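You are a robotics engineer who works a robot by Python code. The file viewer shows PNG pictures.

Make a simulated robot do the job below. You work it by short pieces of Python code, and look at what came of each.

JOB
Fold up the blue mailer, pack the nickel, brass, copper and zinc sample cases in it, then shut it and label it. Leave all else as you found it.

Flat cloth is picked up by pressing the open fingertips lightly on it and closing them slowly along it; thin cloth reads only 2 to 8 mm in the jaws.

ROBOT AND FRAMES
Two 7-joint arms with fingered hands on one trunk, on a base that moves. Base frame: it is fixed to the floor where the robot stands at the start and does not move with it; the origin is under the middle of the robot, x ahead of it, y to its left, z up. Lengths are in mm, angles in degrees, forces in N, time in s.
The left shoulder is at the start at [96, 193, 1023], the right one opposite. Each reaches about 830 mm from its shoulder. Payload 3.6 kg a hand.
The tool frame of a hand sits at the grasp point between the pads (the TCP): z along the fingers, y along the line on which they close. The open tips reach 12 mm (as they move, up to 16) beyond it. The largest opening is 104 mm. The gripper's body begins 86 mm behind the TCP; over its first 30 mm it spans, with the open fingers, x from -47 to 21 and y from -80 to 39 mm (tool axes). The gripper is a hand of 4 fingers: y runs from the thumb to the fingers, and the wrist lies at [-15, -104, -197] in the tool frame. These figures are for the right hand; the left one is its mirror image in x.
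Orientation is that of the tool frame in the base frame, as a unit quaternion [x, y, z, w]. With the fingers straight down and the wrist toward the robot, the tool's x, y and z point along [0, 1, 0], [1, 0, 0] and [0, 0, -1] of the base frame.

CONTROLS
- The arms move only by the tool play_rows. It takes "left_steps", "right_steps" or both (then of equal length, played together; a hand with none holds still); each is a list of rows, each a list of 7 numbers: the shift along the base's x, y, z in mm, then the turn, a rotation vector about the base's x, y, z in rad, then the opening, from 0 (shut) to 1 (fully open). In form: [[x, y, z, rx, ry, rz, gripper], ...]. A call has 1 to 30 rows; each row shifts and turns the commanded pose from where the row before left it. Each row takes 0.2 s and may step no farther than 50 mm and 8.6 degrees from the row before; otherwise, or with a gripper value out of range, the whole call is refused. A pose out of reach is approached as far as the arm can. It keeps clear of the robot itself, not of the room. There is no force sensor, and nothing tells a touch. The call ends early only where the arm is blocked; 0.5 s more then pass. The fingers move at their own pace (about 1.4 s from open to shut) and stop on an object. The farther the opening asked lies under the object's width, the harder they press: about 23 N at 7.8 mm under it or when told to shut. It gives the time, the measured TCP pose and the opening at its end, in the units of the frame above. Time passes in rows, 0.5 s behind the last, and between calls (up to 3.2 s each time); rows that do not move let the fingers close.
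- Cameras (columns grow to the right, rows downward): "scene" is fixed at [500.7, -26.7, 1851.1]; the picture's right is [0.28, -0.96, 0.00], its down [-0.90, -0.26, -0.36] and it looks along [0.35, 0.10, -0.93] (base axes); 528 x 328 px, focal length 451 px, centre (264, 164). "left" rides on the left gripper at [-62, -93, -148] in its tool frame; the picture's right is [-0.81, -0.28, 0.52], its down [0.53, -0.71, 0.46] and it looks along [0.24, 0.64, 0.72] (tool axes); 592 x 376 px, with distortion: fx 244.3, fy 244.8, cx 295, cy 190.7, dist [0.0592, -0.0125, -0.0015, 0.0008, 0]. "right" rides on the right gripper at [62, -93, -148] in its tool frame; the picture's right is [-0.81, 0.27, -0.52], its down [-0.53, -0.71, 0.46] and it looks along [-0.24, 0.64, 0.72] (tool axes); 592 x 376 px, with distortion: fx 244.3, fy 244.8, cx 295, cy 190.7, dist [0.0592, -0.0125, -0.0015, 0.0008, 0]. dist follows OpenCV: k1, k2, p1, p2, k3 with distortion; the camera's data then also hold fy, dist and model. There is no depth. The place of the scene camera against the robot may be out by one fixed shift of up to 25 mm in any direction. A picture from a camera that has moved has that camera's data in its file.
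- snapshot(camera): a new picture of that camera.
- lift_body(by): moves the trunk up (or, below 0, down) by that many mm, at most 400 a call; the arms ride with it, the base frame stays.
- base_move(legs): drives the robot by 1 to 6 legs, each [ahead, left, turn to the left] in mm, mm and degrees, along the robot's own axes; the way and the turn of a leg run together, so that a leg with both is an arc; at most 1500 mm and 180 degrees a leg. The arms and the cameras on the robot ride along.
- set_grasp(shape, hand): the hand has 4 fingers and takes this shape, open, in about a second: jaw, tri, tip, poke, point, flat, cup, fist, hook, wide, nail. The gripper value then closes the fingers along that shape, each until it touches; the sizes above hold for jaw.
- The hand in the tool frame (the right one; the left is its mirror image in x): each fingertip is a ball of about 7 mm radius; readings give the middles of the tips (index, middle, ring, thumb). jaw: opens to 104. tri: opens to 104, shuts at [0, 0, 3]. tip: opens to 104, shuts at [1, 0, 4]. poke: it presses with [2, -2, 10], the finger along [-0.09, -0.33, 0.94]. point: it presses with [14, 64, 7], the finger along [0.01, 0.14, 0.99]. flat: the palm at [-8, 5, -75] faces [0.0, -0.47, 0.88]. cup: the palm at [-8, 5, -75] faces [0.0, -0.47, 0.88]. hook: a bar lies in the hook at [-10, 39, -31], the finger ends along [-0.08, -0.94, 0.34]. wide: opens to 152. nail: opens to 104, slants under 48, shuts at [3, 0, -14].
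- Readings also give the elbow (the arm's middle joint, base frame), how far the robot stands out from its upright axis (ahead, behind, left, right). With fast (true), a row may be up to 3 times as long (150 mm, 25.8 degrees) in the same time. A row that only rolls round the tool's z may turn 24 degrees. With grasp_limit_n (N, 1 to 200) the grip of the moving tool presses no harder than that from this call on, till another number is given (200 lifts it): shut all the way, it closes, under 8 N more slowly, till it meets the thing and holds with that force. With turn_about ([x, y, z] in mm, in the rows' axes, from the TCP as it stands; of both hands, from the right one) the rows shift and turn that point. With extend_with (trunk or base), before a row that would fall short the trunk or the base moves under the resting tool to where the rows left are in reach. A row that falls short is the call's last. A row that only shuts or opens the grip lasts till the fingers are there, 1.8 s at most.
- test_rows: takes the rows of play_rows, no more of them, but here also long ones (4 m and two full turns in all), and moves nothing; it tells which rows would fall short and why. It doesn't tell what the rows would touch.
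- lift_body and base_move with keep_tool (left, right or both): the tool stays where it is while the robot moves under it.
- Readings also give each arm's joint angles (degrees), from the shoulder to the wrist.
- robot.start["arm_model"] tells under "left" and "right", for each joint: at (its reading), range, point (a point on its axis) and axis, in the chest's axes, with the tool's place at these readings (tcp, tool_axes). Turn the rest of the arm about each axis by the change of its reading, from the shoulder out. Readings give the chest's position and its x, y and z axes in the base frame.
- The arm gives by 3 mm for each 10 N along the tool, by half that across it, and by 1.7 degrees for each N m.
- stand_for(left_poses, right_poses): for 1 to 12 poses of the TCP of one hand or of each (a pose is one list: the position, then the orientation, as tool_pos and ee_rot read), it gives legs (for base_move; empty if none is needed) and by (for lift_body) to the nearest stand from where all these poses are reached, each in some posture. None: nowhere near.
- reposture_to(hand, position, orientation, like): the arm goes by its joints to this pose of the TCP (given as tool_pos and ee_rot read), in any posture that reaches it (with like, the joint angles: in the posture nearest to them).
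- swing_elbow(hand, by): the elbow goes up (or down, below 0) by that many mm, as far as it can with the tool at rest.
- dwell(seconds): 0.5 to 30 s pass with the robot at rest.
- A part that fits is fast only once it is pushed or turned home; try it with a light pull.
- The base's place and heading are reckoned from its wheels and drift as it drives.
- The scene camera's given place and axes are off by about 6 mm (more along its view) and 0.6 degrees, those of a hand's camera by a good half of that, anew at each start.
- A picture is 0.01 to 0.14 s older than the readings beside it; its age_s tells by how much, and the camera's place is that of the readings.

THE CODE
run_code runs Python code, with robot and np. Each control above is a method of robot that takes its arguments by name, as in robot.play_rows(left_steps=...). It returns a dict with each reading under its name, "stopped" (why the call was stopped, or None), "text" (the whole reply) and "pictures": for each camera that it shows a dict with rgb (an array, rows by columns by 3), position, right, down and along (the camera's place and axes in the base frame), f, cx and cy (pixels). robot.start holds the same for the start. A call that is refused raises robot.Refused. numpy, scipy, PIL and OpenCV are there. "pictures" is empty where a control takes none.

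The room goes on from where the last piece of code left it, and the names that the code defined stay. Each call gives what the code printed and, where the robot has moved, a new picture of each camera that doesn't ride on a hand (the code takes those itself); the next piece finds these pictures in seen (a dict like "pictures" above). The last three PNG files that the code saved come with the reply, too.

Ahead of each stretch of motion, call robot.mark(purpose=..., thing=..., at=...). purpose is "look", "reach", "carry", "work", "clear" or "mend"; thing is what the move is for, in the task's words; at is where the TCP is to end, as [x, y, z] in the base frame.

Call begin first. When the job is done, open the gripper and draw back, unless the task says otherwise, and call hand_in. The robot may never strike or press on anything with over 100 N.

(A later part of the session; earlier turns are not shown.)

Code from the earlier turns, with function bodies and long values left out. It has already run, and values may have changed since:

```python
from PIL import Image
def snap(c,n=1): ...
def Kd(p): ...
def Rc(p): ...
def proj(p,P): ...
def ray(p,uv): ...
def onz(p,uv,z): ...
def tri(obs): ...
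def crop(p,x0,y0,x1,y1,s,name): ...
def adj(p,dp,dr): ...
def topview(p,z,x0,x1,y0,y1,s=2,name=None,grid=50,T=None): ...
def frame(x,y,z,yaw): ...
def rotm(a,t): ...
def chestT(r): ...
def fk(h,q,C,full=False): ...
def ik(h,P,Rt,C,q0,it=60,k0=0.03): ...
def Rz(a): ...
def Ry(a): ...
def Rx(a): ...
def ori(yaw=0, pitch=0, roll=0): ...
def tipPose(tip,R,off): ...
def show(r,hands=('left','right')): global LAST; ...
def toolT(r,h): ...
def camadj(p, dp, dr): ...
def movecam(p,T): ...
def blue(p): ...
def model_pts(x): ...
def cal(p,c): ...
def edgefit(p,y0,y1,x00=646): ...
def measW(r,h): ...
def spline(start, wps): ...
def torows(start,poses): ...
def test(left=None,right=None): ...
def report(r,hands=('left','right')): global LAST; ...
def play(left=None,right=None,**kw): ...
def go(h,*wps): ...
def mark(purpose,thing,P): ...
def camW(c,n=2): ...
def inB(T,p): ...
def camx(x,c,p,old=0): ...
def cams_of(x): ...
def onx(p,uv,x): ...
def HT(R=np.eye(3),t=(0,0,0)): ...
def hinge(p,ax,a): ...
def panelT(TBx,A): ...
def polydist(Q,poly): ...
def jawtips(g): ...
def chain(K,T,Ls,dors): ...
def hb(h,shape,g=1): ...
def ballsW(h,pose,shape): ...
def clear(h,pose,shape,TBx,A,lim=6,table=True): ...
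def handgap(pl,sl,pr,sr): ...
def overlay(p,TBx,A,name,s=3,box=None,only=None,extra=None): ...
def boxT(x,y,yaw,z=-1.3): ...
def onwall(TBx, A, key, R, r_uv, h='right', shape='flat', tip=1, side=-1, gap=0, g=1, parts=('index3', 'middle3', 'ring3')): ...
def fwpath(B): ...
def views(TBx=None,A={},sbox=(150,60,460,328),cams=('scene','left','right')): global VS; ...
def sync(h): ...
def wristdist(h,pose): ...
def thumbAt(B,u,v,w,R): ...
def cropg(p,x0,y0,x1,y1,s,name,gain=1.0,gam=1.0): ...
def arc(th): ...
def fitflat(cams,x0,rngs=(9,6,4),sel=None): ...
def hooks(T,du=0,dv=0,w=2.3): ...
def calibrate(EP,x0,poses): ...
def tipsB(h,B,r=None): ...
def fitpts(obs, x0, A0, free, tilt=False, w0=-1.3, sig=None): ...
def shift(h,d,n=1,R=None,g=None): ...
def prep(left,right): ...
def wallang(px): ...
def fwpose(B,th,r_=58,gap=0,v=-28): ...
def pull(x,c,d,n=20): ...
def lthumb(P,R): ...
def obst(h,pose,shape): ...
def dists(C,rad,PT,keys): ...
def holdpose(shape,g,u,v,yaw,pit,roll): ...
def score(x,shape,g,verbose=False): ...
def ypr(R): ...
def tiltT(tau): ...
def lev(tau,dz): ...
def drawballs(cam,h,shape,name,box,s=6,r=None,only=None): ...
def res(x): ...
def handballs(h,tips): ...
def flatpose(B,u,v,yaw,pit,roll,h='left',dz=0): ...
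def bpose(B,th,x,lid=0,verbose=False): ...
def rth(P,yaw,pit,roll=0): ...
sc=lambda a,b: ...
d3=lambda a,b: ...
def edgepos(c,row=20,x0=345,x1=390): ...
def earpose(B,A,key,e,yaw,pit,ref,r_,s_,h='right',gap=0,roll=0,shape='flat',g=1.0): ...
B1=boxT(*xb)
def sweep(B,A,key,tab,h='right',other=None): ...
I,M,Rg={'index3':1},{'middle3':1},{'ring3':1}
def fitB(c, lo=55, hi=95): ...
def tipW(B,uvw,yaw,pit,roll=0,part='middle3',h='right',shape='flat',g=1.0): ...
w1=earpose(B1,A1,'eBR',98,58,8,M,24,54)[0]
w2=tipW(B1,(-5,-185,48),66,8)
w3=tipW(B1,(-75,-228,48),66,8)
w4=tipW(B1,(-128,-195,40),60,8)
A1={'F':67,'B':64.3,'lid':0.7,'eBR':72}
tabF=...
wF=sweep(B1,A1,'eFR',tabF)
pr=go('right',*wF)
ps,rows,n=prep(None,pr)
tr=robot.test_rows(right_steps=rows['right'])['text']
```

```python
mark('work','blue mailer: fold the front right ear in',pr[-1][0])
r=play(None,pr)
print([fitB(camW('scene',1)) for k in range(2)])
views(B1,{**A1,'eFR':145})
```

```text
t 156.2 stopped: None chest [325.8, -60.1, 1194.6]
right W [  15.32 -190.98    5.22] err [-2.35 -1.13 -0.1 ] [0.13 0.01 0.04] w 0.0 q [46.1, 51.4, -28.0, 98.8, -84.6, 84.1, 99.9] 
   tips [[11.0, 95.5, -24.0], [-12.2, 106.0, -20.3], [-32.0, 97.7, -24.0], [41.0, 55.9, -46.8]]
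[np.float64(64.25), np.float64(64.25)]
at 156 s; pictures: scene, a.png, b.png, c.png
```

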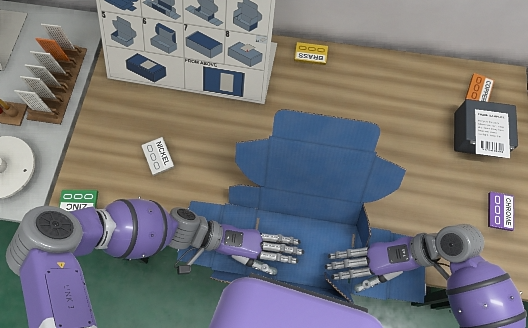

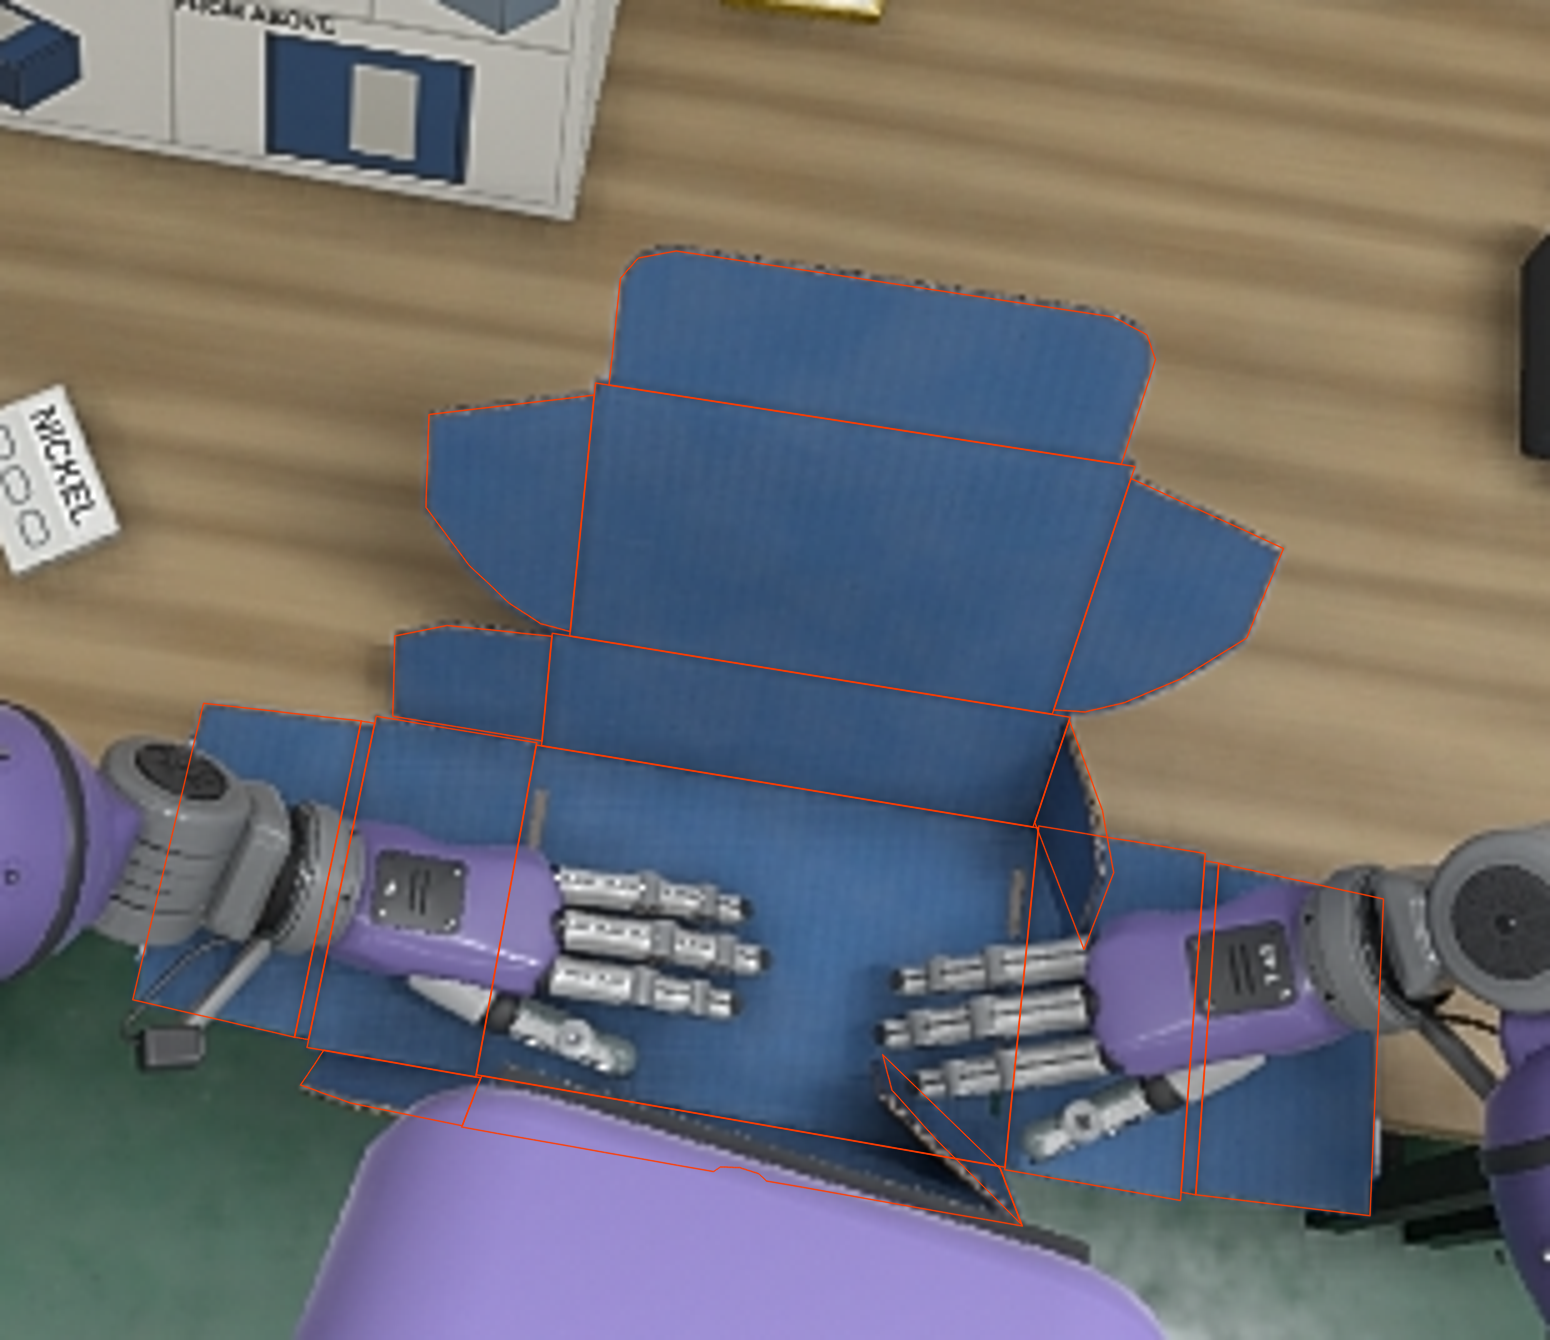

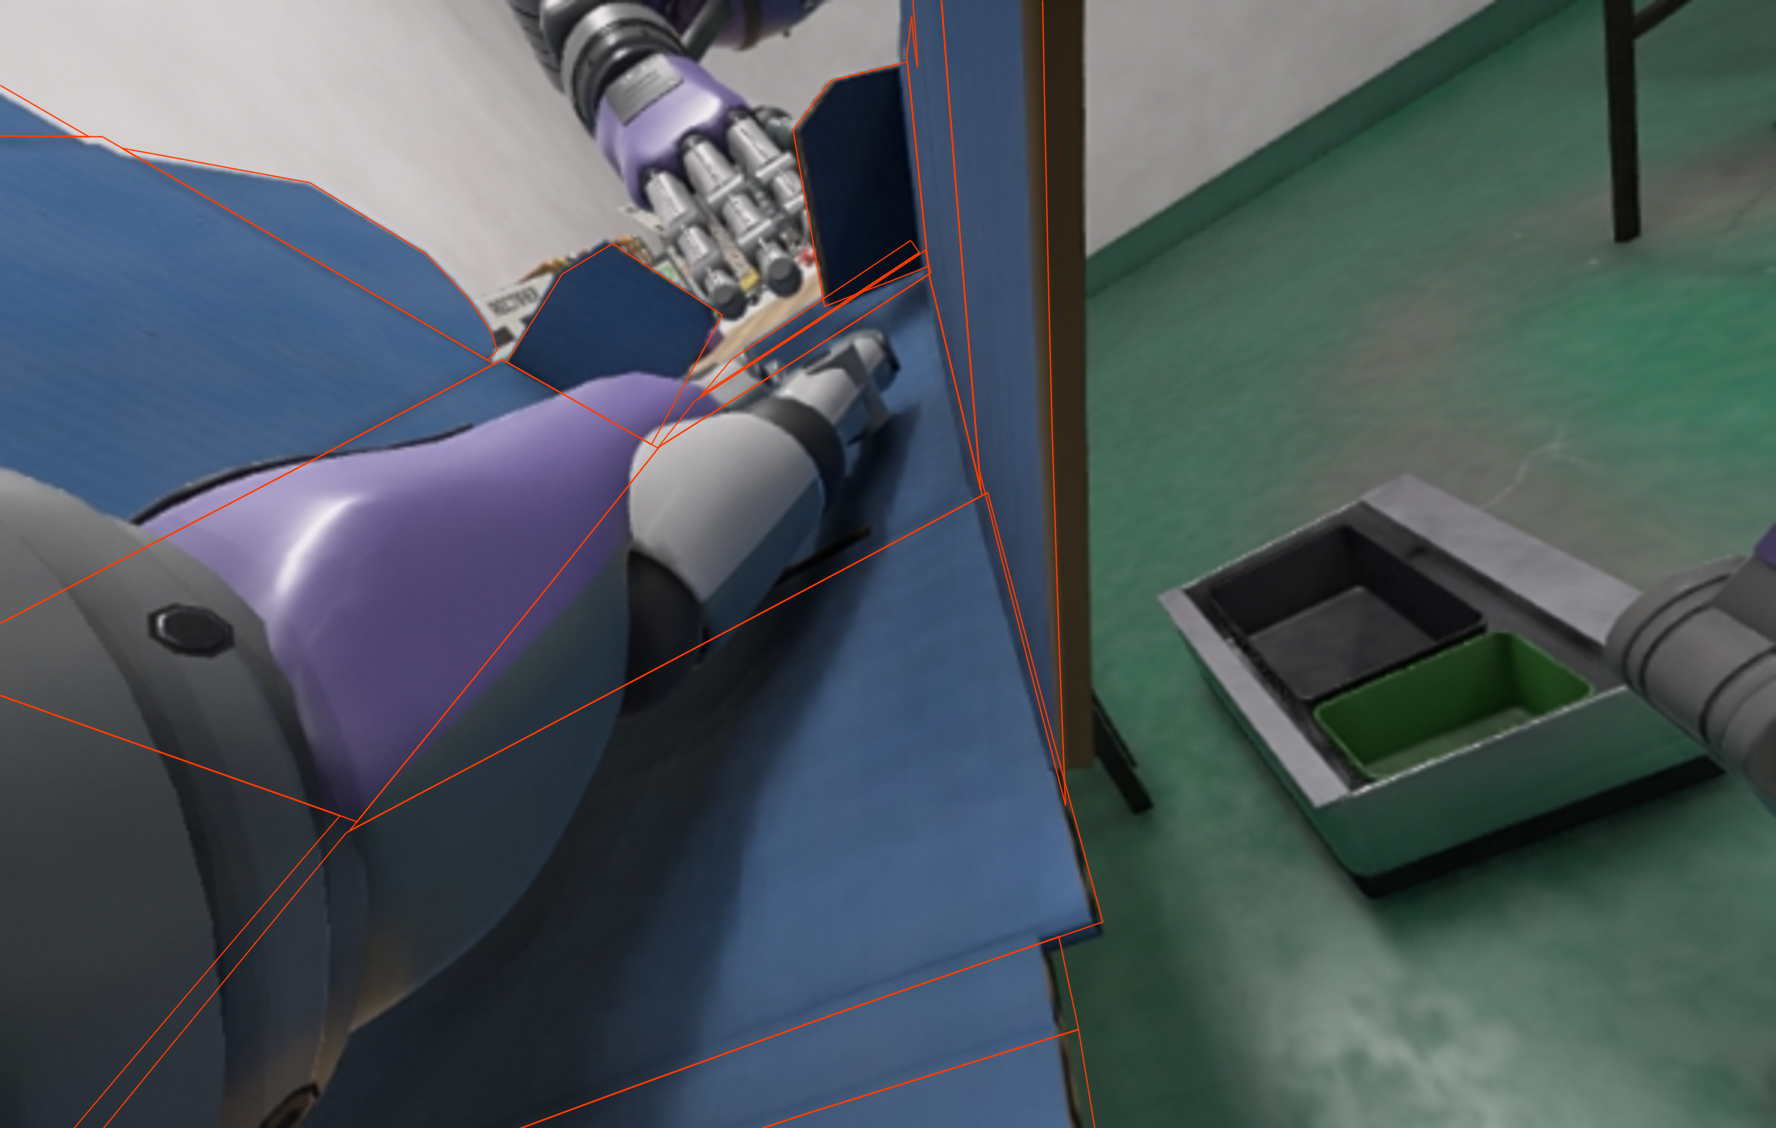

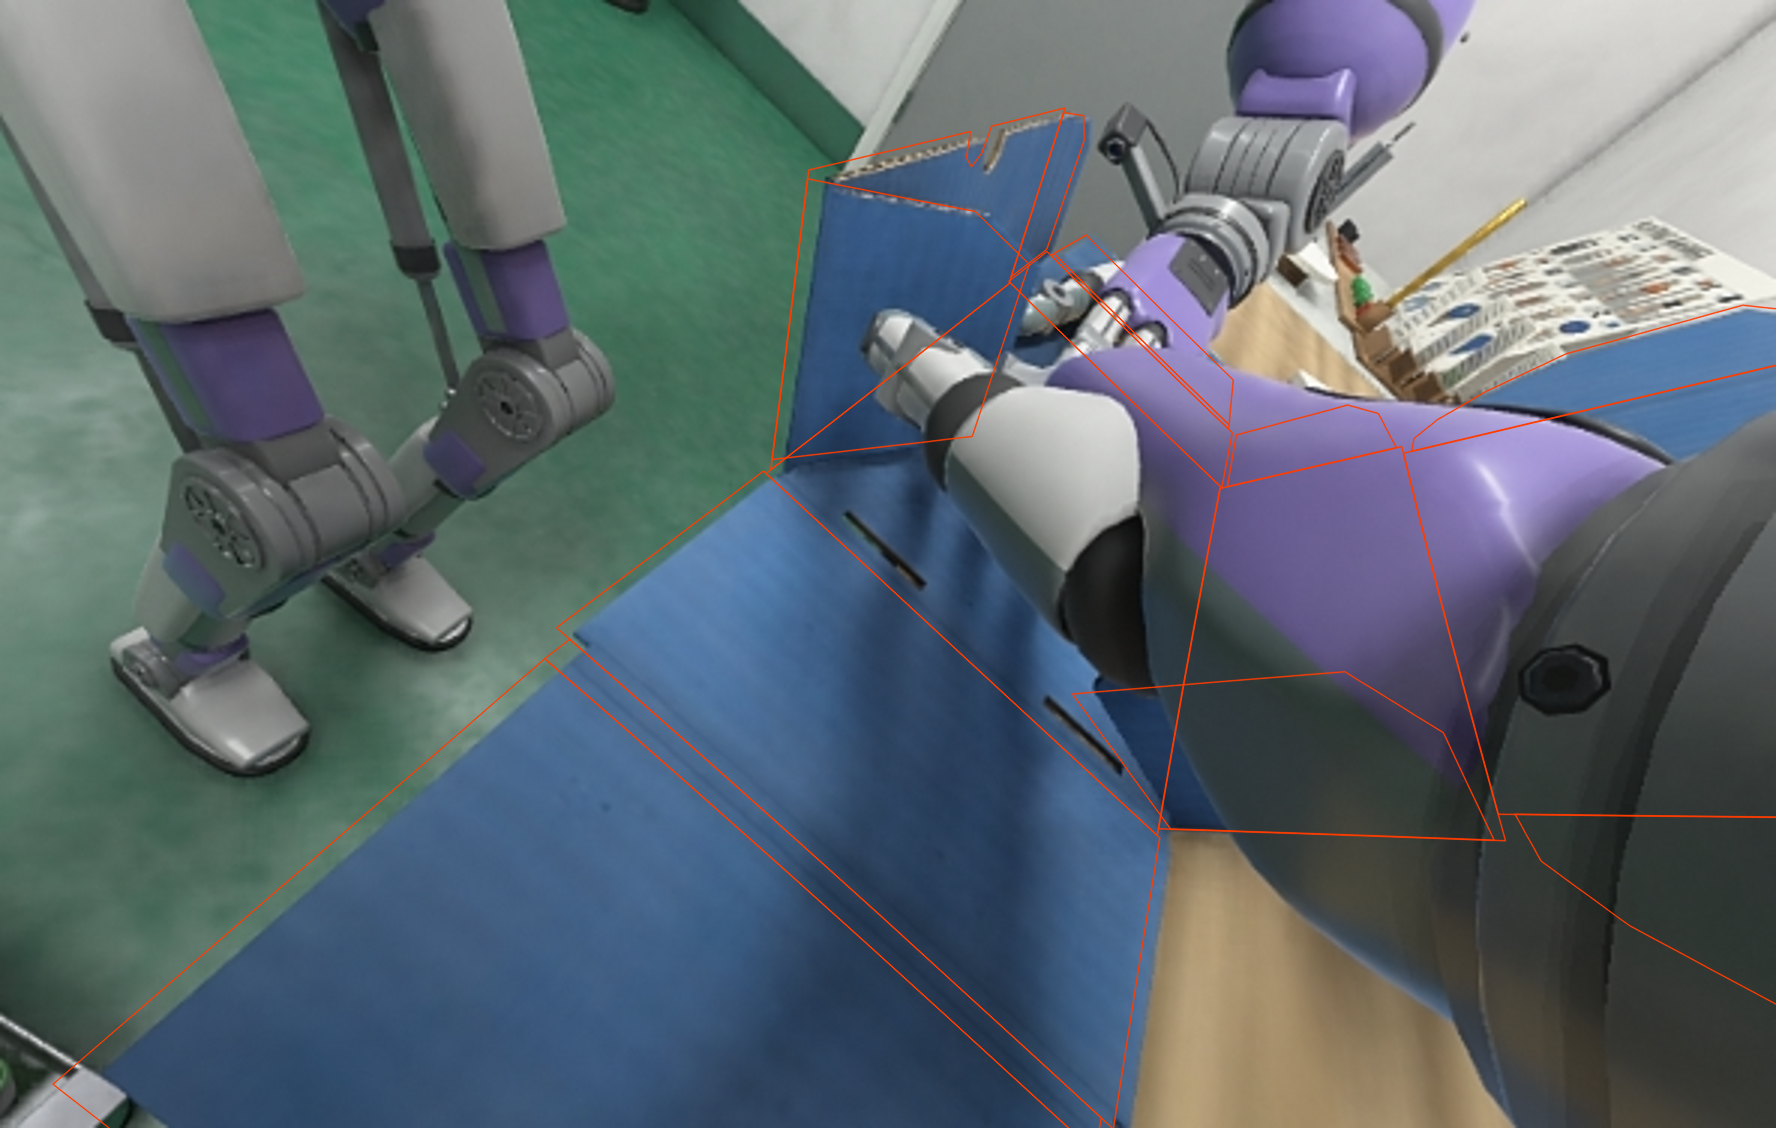

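```python
B1=boxT(37.3,-29.2,-0.6)
A1={'F':68,'B':64.3,'lid':0.7,'eBR':76,'eFR':90}
p1,i=earpose(B1,A1,'eFR',155,106,5,I,24,60); print(i,clear('right',p1,'flat',B1,{**A1,'eFR':155},lim=10))
p2=earpose(B1,A1,'eFR',118,96,3,{'middle3':.5,'index3':.5},28,52)[0]
p3=earpose(B1,A1,'eFR',84,84,-4,M,30,58)[0]
tabB=[(70,72,-14,M,34,50,3),(100,66,-20,M,36,46,2),(130,60,-24,M,38,54,2),(160,56,-26,{'middle3':.7,'ring3':.3},38,52,2)]
wB=sweep(B1,A1,'eBR',tabB)
for w in wB: print({k:v for k,v in clear('right',w[:3],'flat',B1,{**A1,'eBR':175},lim=25).items()})
```

```text
('index3', 24, 60) {'eFR': (-0.0, 'index3', 'out')}
70 [  47. -275.   55.] ('index3', 30, 73) 401 {} 151.3
100 [  34. -238.   70.] ('middle3', 36, 46) 368 {} 121.1
130 [  27. -202.   80.] ('middle3', 38, 54) 352 {} 96.4
160 [  34. -175.   73.] ('ring3', 48, 39) 360 {} 78.3
{}
{'eFR': (20.9, 'th3', 'out')}
{}
{'B': (12.7, 'ring3', 'in'), 'eBR': (9.7, 'ring3', 'out')}
at 156 s; pictures: none, as the robot has not moved
```

```python
tabB=[(68,70,-14,M,34,50,3),(100,62,-20,M,36,48,2),(130,52,-24,M,38,52,2),(160,42,-26,M,38,54,2)]
wB=sweep(B1,A1,'eBR',tabB)
pA=go('right',(*p1,1),(*p2,2),(*p3,2),*wB)
for p in pA: print(p[0].round(0),wristdist('right',p),{k:v for k,v in clear('right',p,'flat',B1,A1,lim=10).items()})
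test(None,pA)
```

```text
68 [  45. -277.   55.] ('index3', 30, 73) 399 {} 153.5
100 [  26. -233.   71.] ('middle3', 36, 48) 357 {} 119.3
130 [  17. -193.   79.] ('middle3', 38, 52) 339 {} 95.4
160 [  23. -158.   74.] ('middle3', 38, 54) 345 {'B': (11.5, 'ring3', 'in')} 79.8
[  17. -181.    2.] 435 {'eFR': (-10.2, 'index1', 'out')}
[  12. -199.    8.] 428 {'eFR': (-9.2, 'index2', 'in')}
[   5. -228.   18.] 416 {'eFR': (-8.5, 'middle2', 'in')}
[ -11. -249.   28.] 394 {'eFR': (-7.0, 'middle3', 'in')}
[ -23. -264.   37.] 371 {'eFR': (6.0, 'middle3', 'out')}
[  -5. -270.   43.] 373 {}
[  27. -275.   49.] 391 {'eBR': (5.2, 'middle3', 'out')}
[  45. -277.   55.] 399 {'eBR': (10.0, 'index3', 'out')}
[  37. -260.   63.] 379 {'eBR': (-4.8, 'index3', 'out')}
[  26. -233.   71.] 357 {'eBR': (-8.2, 'middle2', 'in')}
[  20. -213.   76.] 345 {'eBR': (-6.5, 'ring2', 'in')}
[  17. -193.   79.] 339 {'eBR': (4.6, 'ring2', 'in')}
[  19. -173.   77.] 341 {}
[  23. -158.   74.] 345 {}
right hand would fall short: row 14 (row 14: joint 6, 7 at its end (1 is at the shoulder); short by 17.0 mm and 5.0 degrees; another posture of the arm reaches the last pose; with extend_with the robot looks for a place from which the rows are in reach)
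right fingertips at the last pose, as now bent (base frame): [[750.0, -112.0, 856.0], [772.0, -121.0, 848.0], [784.0, -139.0, 855.0], [710.0, -113.0, 894.0]]
at 156 s; pictures: scene
```

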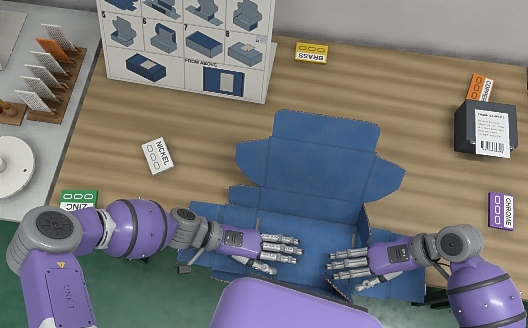

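```python
import io,contextlib
def reach(left=None,right=None):
    ps,rows,n=prep(left,right); t=robot.test_rows(**{h+'_steps':rw[:30] for h,rw in rows.items()})['text']; return t.split('\n')[0][:230]
for yaws,pits in (((70,64,58,52),(-10,-14,-17,-18)),((70,66,62,58),(-12,-18,-22,-24))):
    tabB=[(62,yaws[0],pits[0],M,34,50,3),(100,yaws[1],pits[1],M,36,48,2),(130,yaws[2],pits[2],M,38,54,2),(160,yaws[3],pits[3],M,38,58,2)]
    wB=sweep(B1,A1,'eBR',tabB)
    pA=go('right',(*p1,1),(*p2,2),(*p3,2),*wB)
    print([clear('right',p,'flat',B1,A1,lim=25).get('eFR') for p in pA[6:]])
    print(reach(None,pA))
```

```text
62 [  49. -283.   45.] ('index3', 30, 72) 410 {} 159.4
100 [  28. -237.   60.] ('middle3', 36, 48) 362 {} 120.2
130 [  22. -201.   67.] ('middle3', 38, 54) 342 {} 95.8
160 [  30. -171.   61.] ('ring3', 50, 38) 342 {} 79.2
[None, None, None, (16.9, 'th3', 'out'), (15.1, 'th3', 'in'), (23.4, 'th3', 'in'), None, None]
every row is in reach
62 [  49. -283.   49.] ('index3', 30, 72) 408 {} 159.5
100 [  32. -238.   68.] ('middle3', 36, 48) 366 {} 120.8
130 [  29. -204.   76.] ('middle3', 38, 54) 354 {} 97.0
160 [  37. -178.   73.] ('ring3', 52, 39) 360 {} 81.3
[None, None, None, (19.4, 'th3', 'out'), (19.1, 'th3', 'in'), None, None, None]
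every row is in reach
at 156 s; pictures: scene
```

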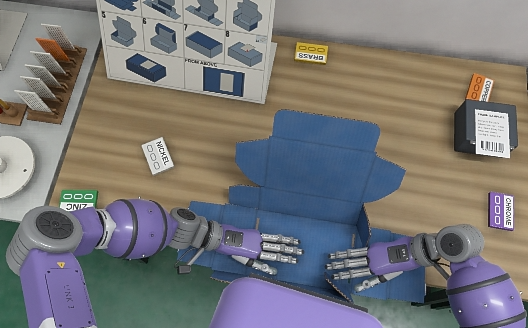

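```python
tabB=[(62,70,-10,M,34,50,3),(100,64,-14,M,34,48,2),(130,57,-16,M,28,56,2),(160,52,-16,Rg,25,50,2)]
wB=sweep(B1,A1,'eBR',tabB)
pA=go('right',(*p1,1),(*p2,2),(*p3,2),*wB)
print([clear('right',p,'flat',B1,A1,lim=25).get('eFR') for p in pA[6:]],[clear('right',p,'flat',B1,A1,lim=25).get('base') for p in pA[-2:]])
print(reach(None,pA))
```

```text
62 [  49. -283.   45.] ('index3', 30, 72) 410 {} 159.4
100 [  27. -237.   58.] ('middle3', 34, 48) 362 {} 119.2
130 [  15. -199.   57.] ('middle3', 28, 56) 336 {} 88.5
160 [  15. -160.   37.] ('ring3', 25, 50) 332 {} 54.9
[None, None, None, (15.5, 'th3', 'out'), (8.5, 'th3', 'in'), (13.8, 'th2', 'in'), (20.3, 'th2', 'in'), (22.8, 'th1', 'in')] [None, (17.9, 'middle3', 'in')]
every row is in reach
at 156 s; pictures: scene
```

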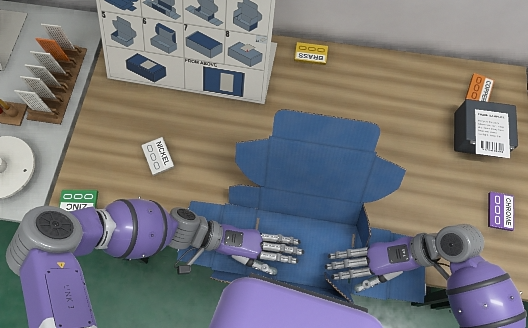

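```python
mark('work','blue mailer: crease the right ears so they stay square',pA[-1][0])
r=play(None,pA)
print([fitB(camW('scene',1),45) for k in range(2)])
views(B1,{**A1,'eBR':158})
```

```text
t 160.2 stopped: None chest [325.6, -59.9, 1194.5]
right W [  14.94 -160.75   34.12] err [ 0.19 -0.89 -2.61] [-0.04 -0.44  0.23] w 0.0 q [41.8, 44.2, -23.8, 124.5, -126.5, 90.2, 172.3] 
   tips [[11.5, 93.3, -21.3], [-12.2, 106.0, -20.3], [-32.3, 96.7, -25.2], [41.0, 55.9, -46.8]]
[np.float64(64.0), np.float64(64.0)]
at 160 s; pictures: scene, a.png, b.png, c.png
```

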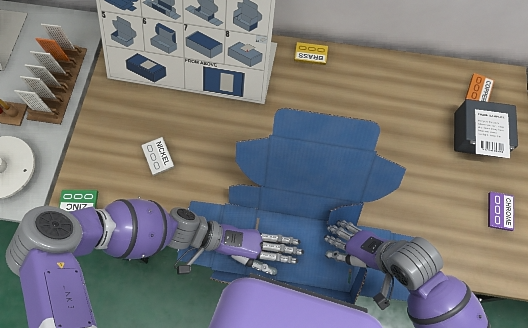

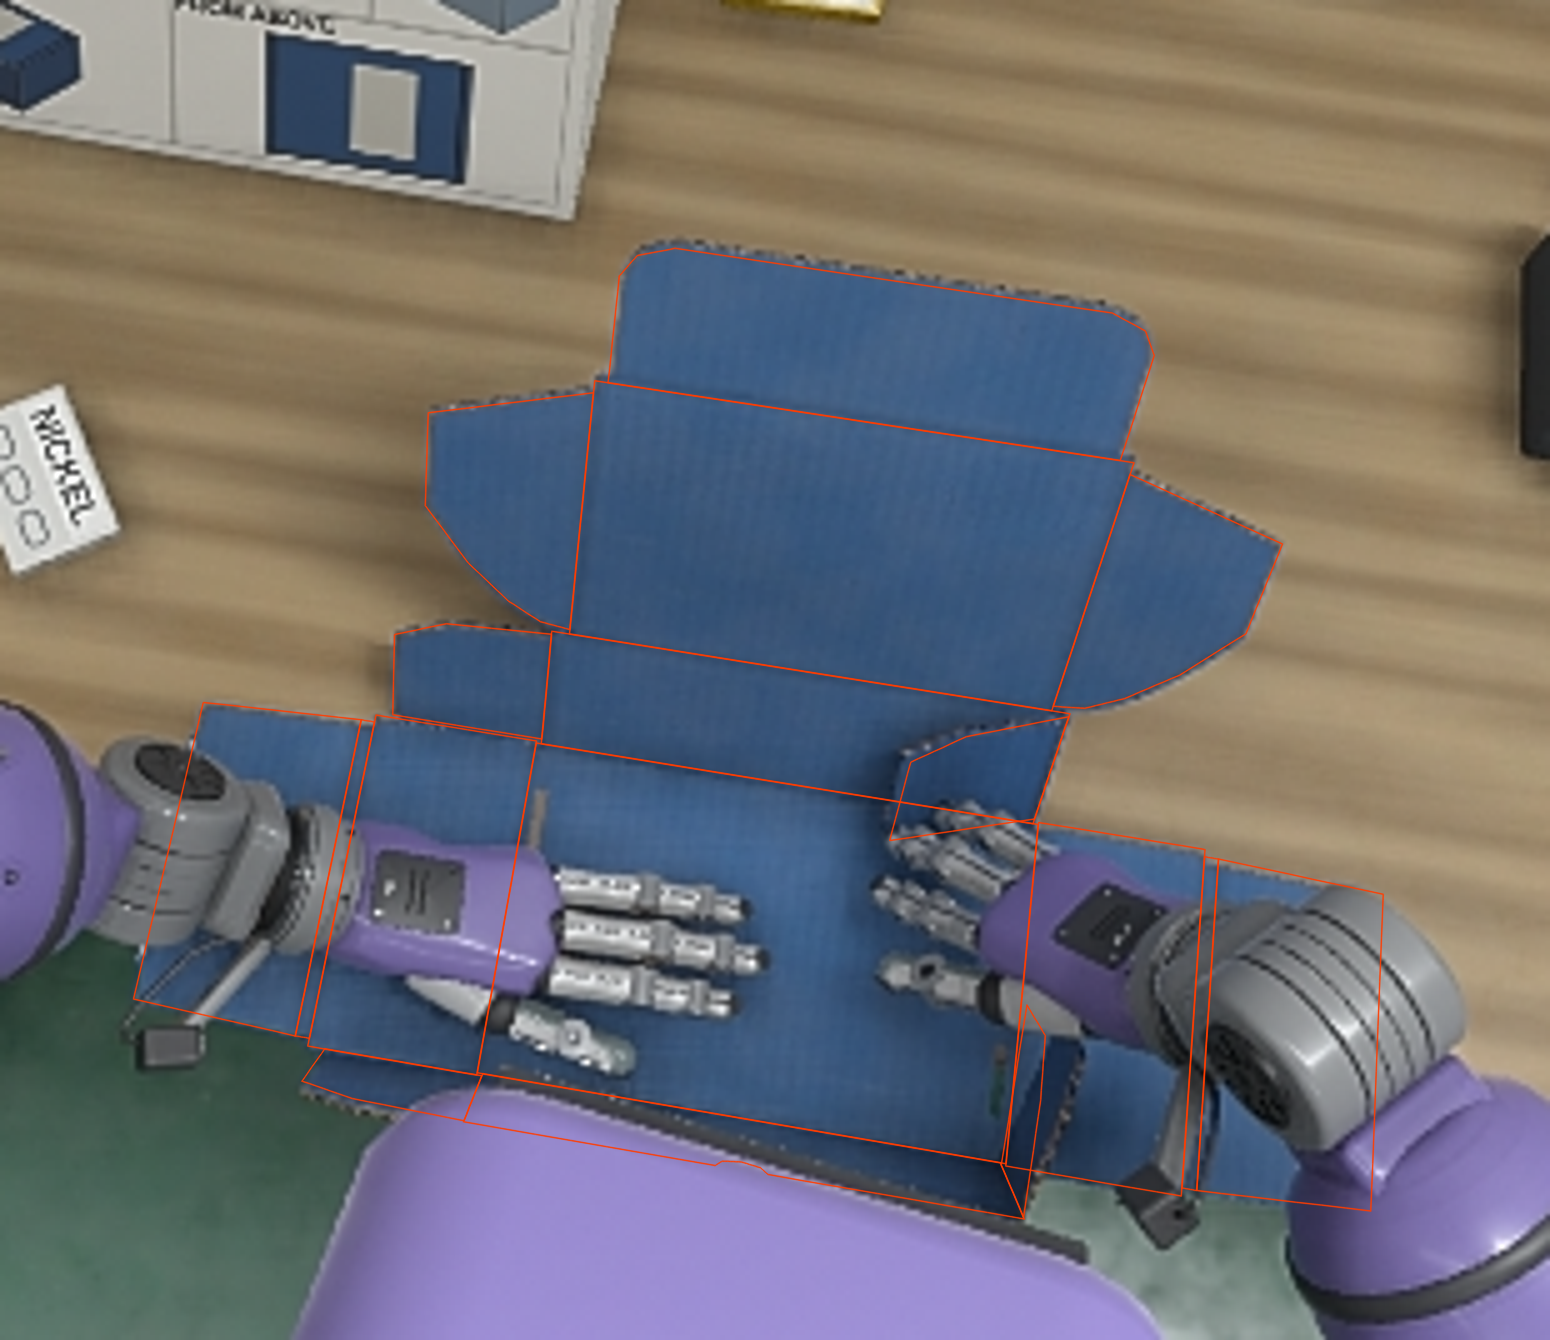

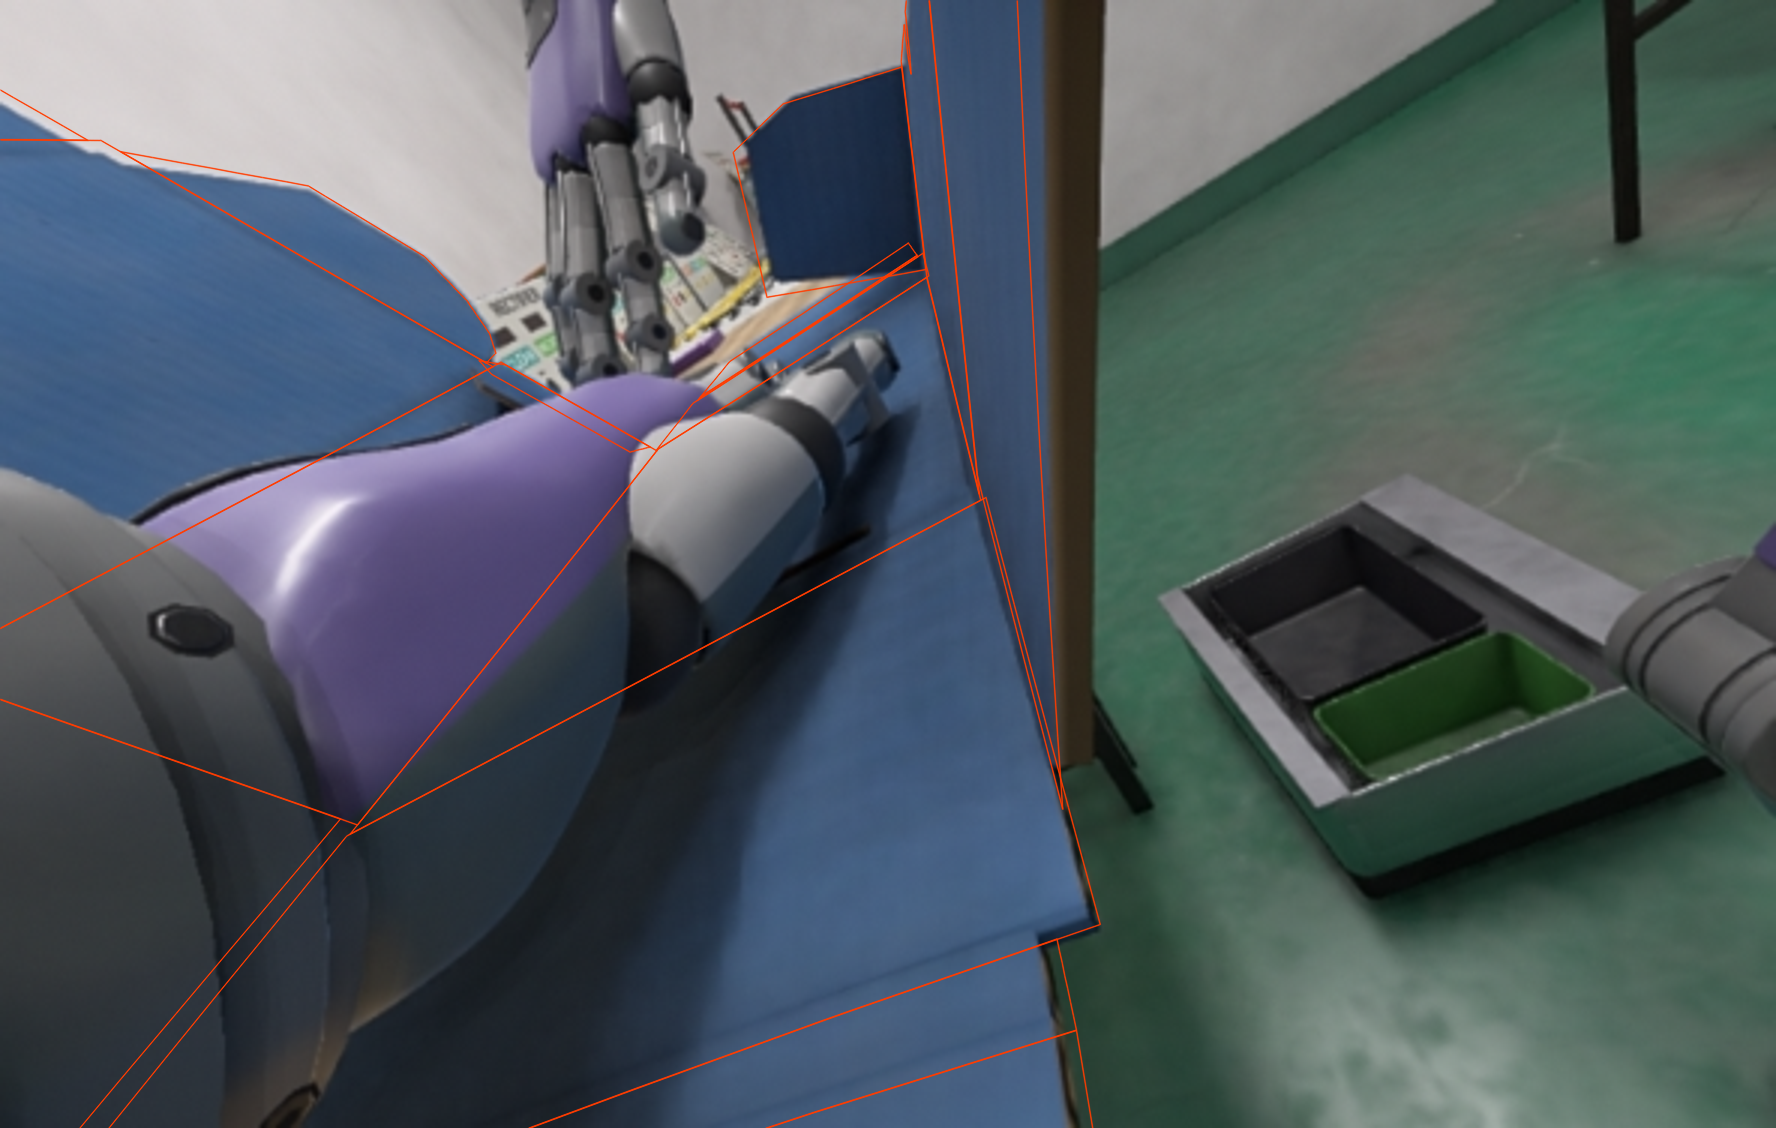

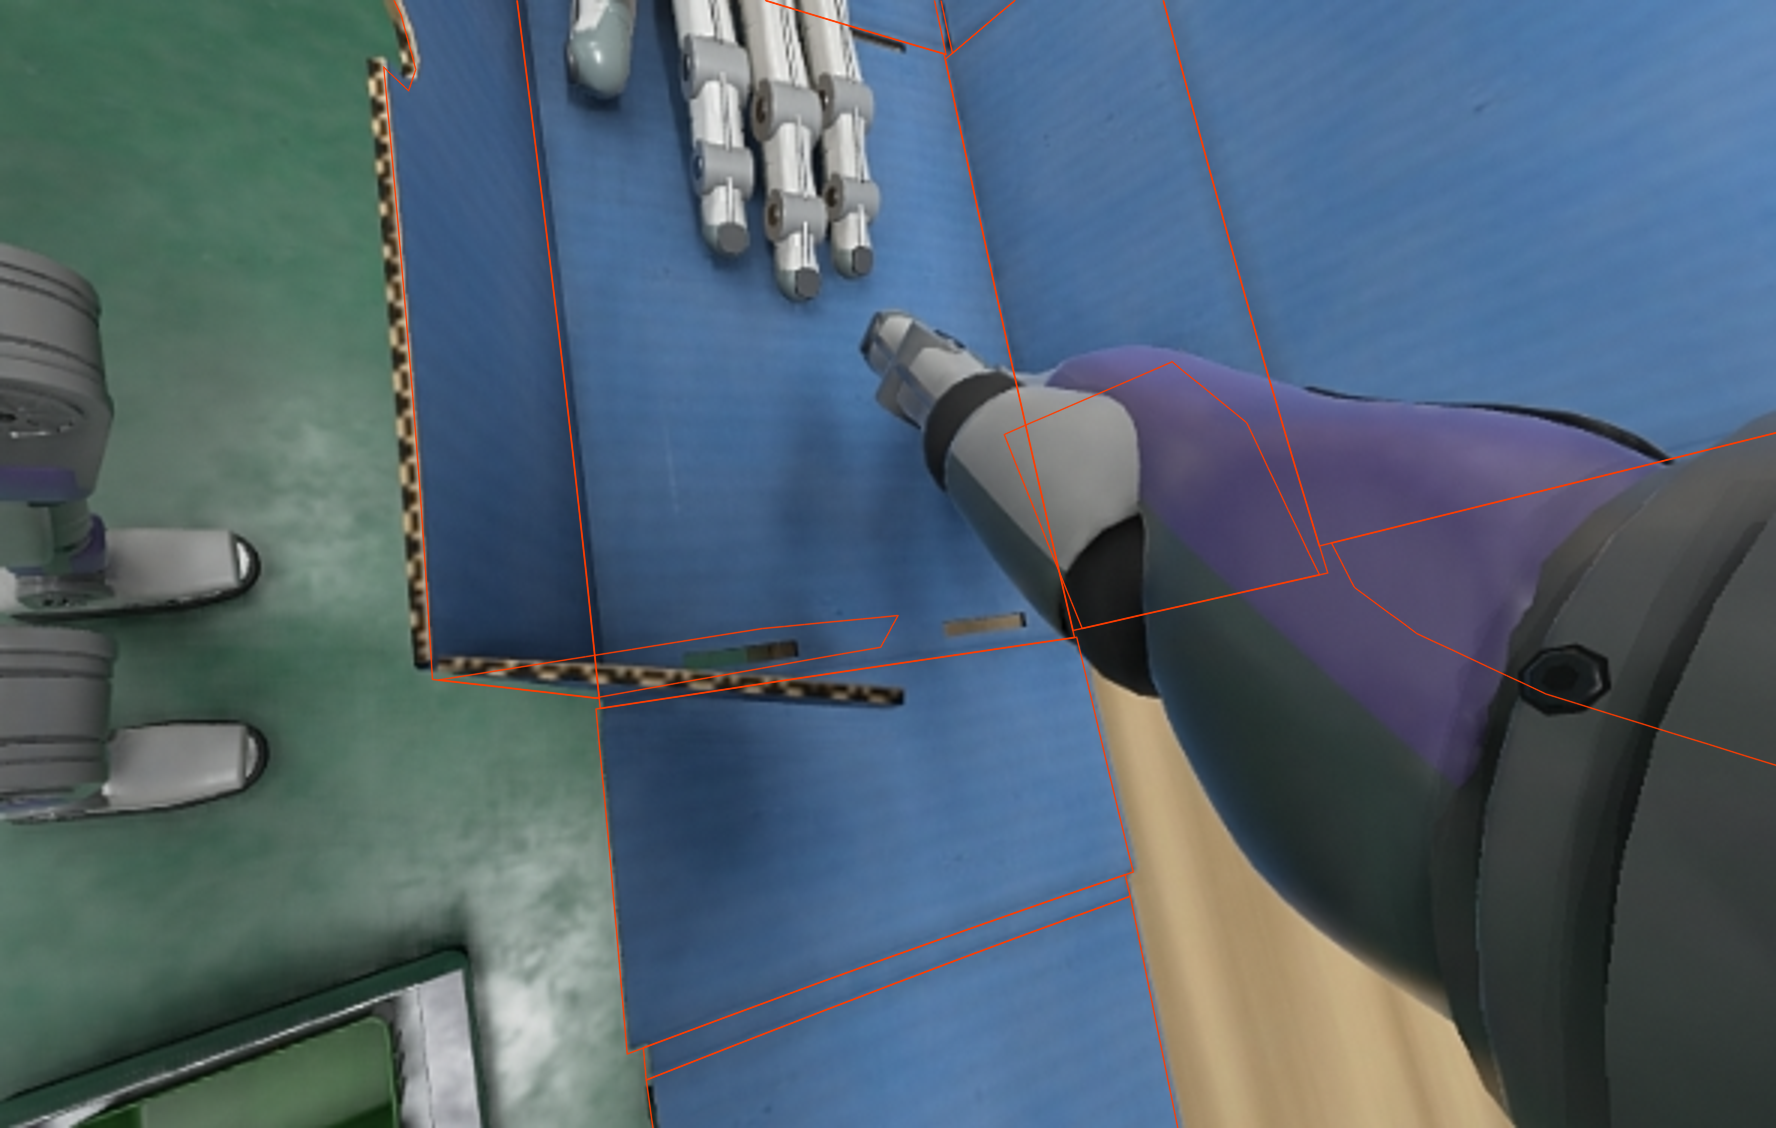

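```python
c0=camW('right')
r=robot.dwell(seconds=9); report(r,('right',))
print([fitB(camW('scene',1),45) for k in range(2)])
c1=camW('right')
im=np.concatenate([c0['rgb'][190:260,120:320],c1['rgb'][190:260,120:320]],0); Image.fromarray(im).resize((1200,840),Image.BICUBIC).save('a.png')
```

```text
t 169.2 stopped: None chest [325.4, -59.9, 1194.5]
right W [  14.68 -160.41   34.32] err [-0.06 -0.55 -2.41] [ 0.35 -0.45  0.45] w 0.0 q [41.7, 44.3, -23.8, 124.5, -126.3, 90.0, 172.0] 
   tips [[12.0, 94.8, -21.0], [-8.6, 107.4, -21.1], [-32.5, 94.6, -20.8], [41.0, 55.9, -46.8]]
[np.float64(62.75), np.float64(62.75)]
at 169 s; pictures: scene, a.png
```

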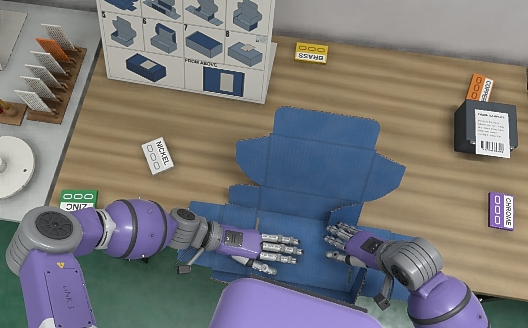

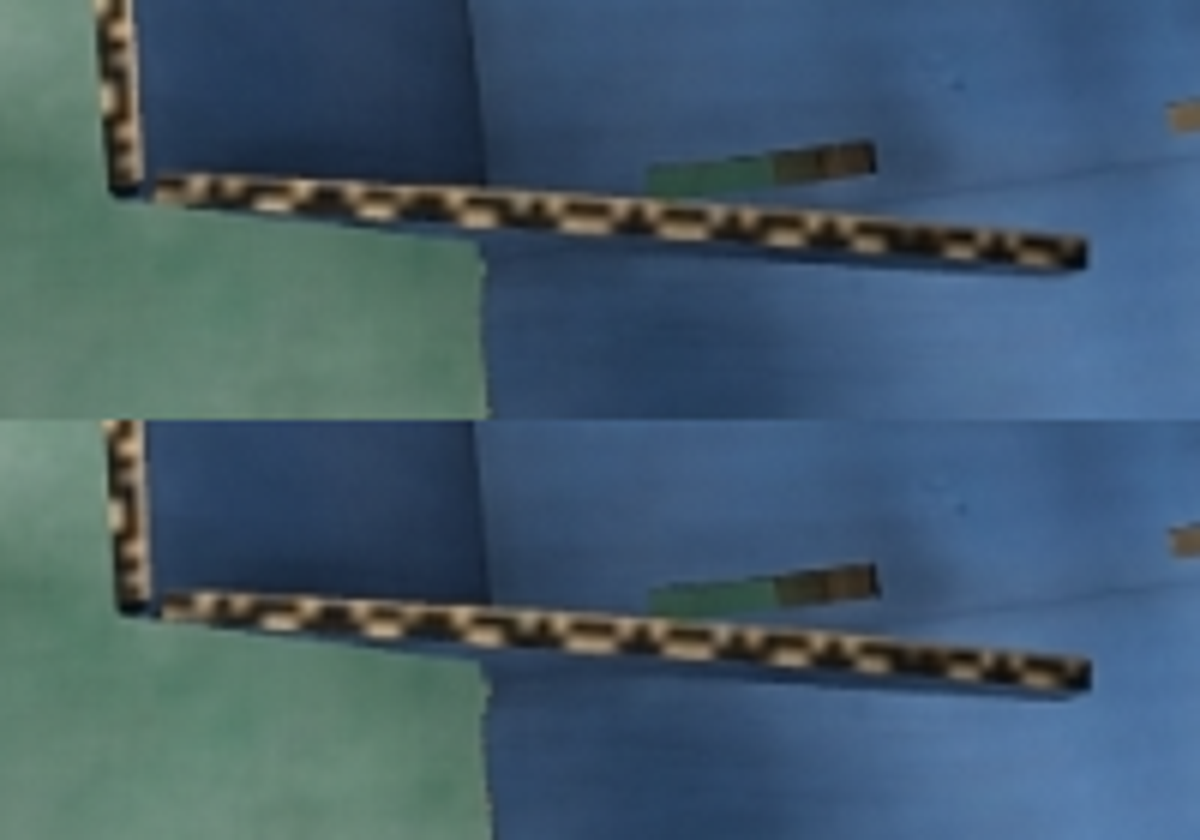

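```python
A1={'F':66.5,'B':63,'lid':0.7,'eBR':88,'eFR':77}
q1=earpose(B1,A1,'eBR',128,59,-15,M,31,56)[0]; q2=earpose(B1,A1,'eBR',96,66,-11,M,38,52)[0]
q3=tipW(B1,(42,-160,56),72,0); q4=tipW(B1,(112,-150,52),80,13); 
def bw(th,gap=0,v=-99,r_=54): 
    R=B1[:3,:3]@ori(86,15); A={**A1,'B':th}; T=panelT(B1,A)['B']; o,nm=hb('right','flat',1.0)
    P=inB(T,[77.5+r_,v,-9.5-gap])-R@o[nm=='index3'][-1,:3]; return (P,R,1.0)
q5=tipW(B1,(140,-112,47),84,15)
pB=go('right',(*q1,2),(*q2,2),(*q3,2),(*q4,3),(*bw(63,5),2),(*bw(88.5),3))
for k,p in enumerate(pB): print(p[0].round(0),wristdist('right',p),{k:v for k,v in clear('right',p,'flat',B1,A1 if k<len(pB)-1 else {**A1,'B':88.5},lim=10).items()})
pC=spline(pB[-1],[(*bw(70),3),(*tipW(B1,(122,-150,52),80,14),2)])
print(reach(None,pB+pC))
```

```text
[  16. -178.   49.] 334 {'eBR': (0.7, 'ring1', 'in')}
[  19. -203.   59.] 342 {'eBR': (-8.3, 'ring2', 'out')}
[  25. -222.   59.] 354 {'eBR': (-8.5, 'middle2', 'in')}
[  30. -242.   59.] 369 {'eBR': (-7.0, 'middle3', 'out')}
[  32. -269.   50.] 391 {}
[  34. -286.   37.] 418 {}
[  53. -285.   27.] 448 {}
[  88. -281.   18.] 490 {}
[ 119. -275.   10.] 526 {}
[ 143. -244.   -1.] 546 {'B': (3.3, 'index3', 'out'), 'eBR': (2.4, 'index3', 'out')}
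[ 156. -216.   -7.] 554 {'B': (-0.4, 'index2', 'out'), 'eBR': (-0.1, 'index2', 'out'), 'dR': (9.1, 'index2', 'out')}
[ 151. -216.   -4.] 549 {'B': (-5.4, 'index2', 'out'), 'eBR': (-4.1, 'index2', 'out'), 'dR': (7.3, 'middle1', 'out')}
[ 140. -216.    1.] 538 {'B': (-5.7, 'index3', 'in'), 'lid': (4.4, 'middle2', 'out'), 'eBR': (-7.5, 'index2', 'in'), 'dR': (0.2, 'middle1', 'out')}
[ 129. -216.    6.] 527 {'B': (-1.6, 'index2', 'out'), 'lid': (9.7, 'index2', 'out'), 'eBR': (-0.3, 'index2', 'out'), 'dR': (7.1, 'index2', 'out')}
every row is in reach
at 169 s; pictures: scene
```

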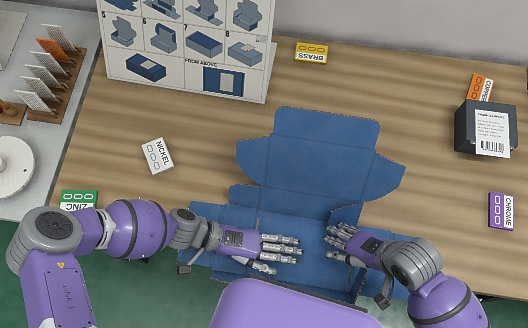

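```python
q4=tipW(B1,(124,-150,50),80,13)
pB=go('right',(*q1,2),(*q2,2),(*q3,2),(*q4,3),(*bw(63,11),2),(*bw(87.5),3))
pC=spline(pB[-1],[(*bw(70),4),(*tipW(B1,(126,-150,52),80,14),2)])
mark('work','blue mailer: push the back wall upright',pB[-1][0])
r=play(None,pB+[pB[-1]]+pC)
print([fitB(camW('scene',1),45) for k in range(2)])
views(B1,{**A1,'B':76})
```

```text
t 174.1 stopped: None chest [325.8, -59.9, 1194.1]
right W [ 133.02 -277.37    8.12] err [-0.44 -2.93  0.29] [ 0.34 -0.19  0.08] w 0.0 q [56.4, 41.8, -14.1, 63.7, -85.7, 88.0, 92.7] 
   tips [[11.0, 93.0, -20.7], [-10.8, 106.0, -18.8], [-32.2, 98.0, -23.3], [41.0, 55.9, -46.8]]
[np.float64(76.25), np.float64(76.25)]
at 174 s; pictures: scene, a.png, b.png, c.png
```

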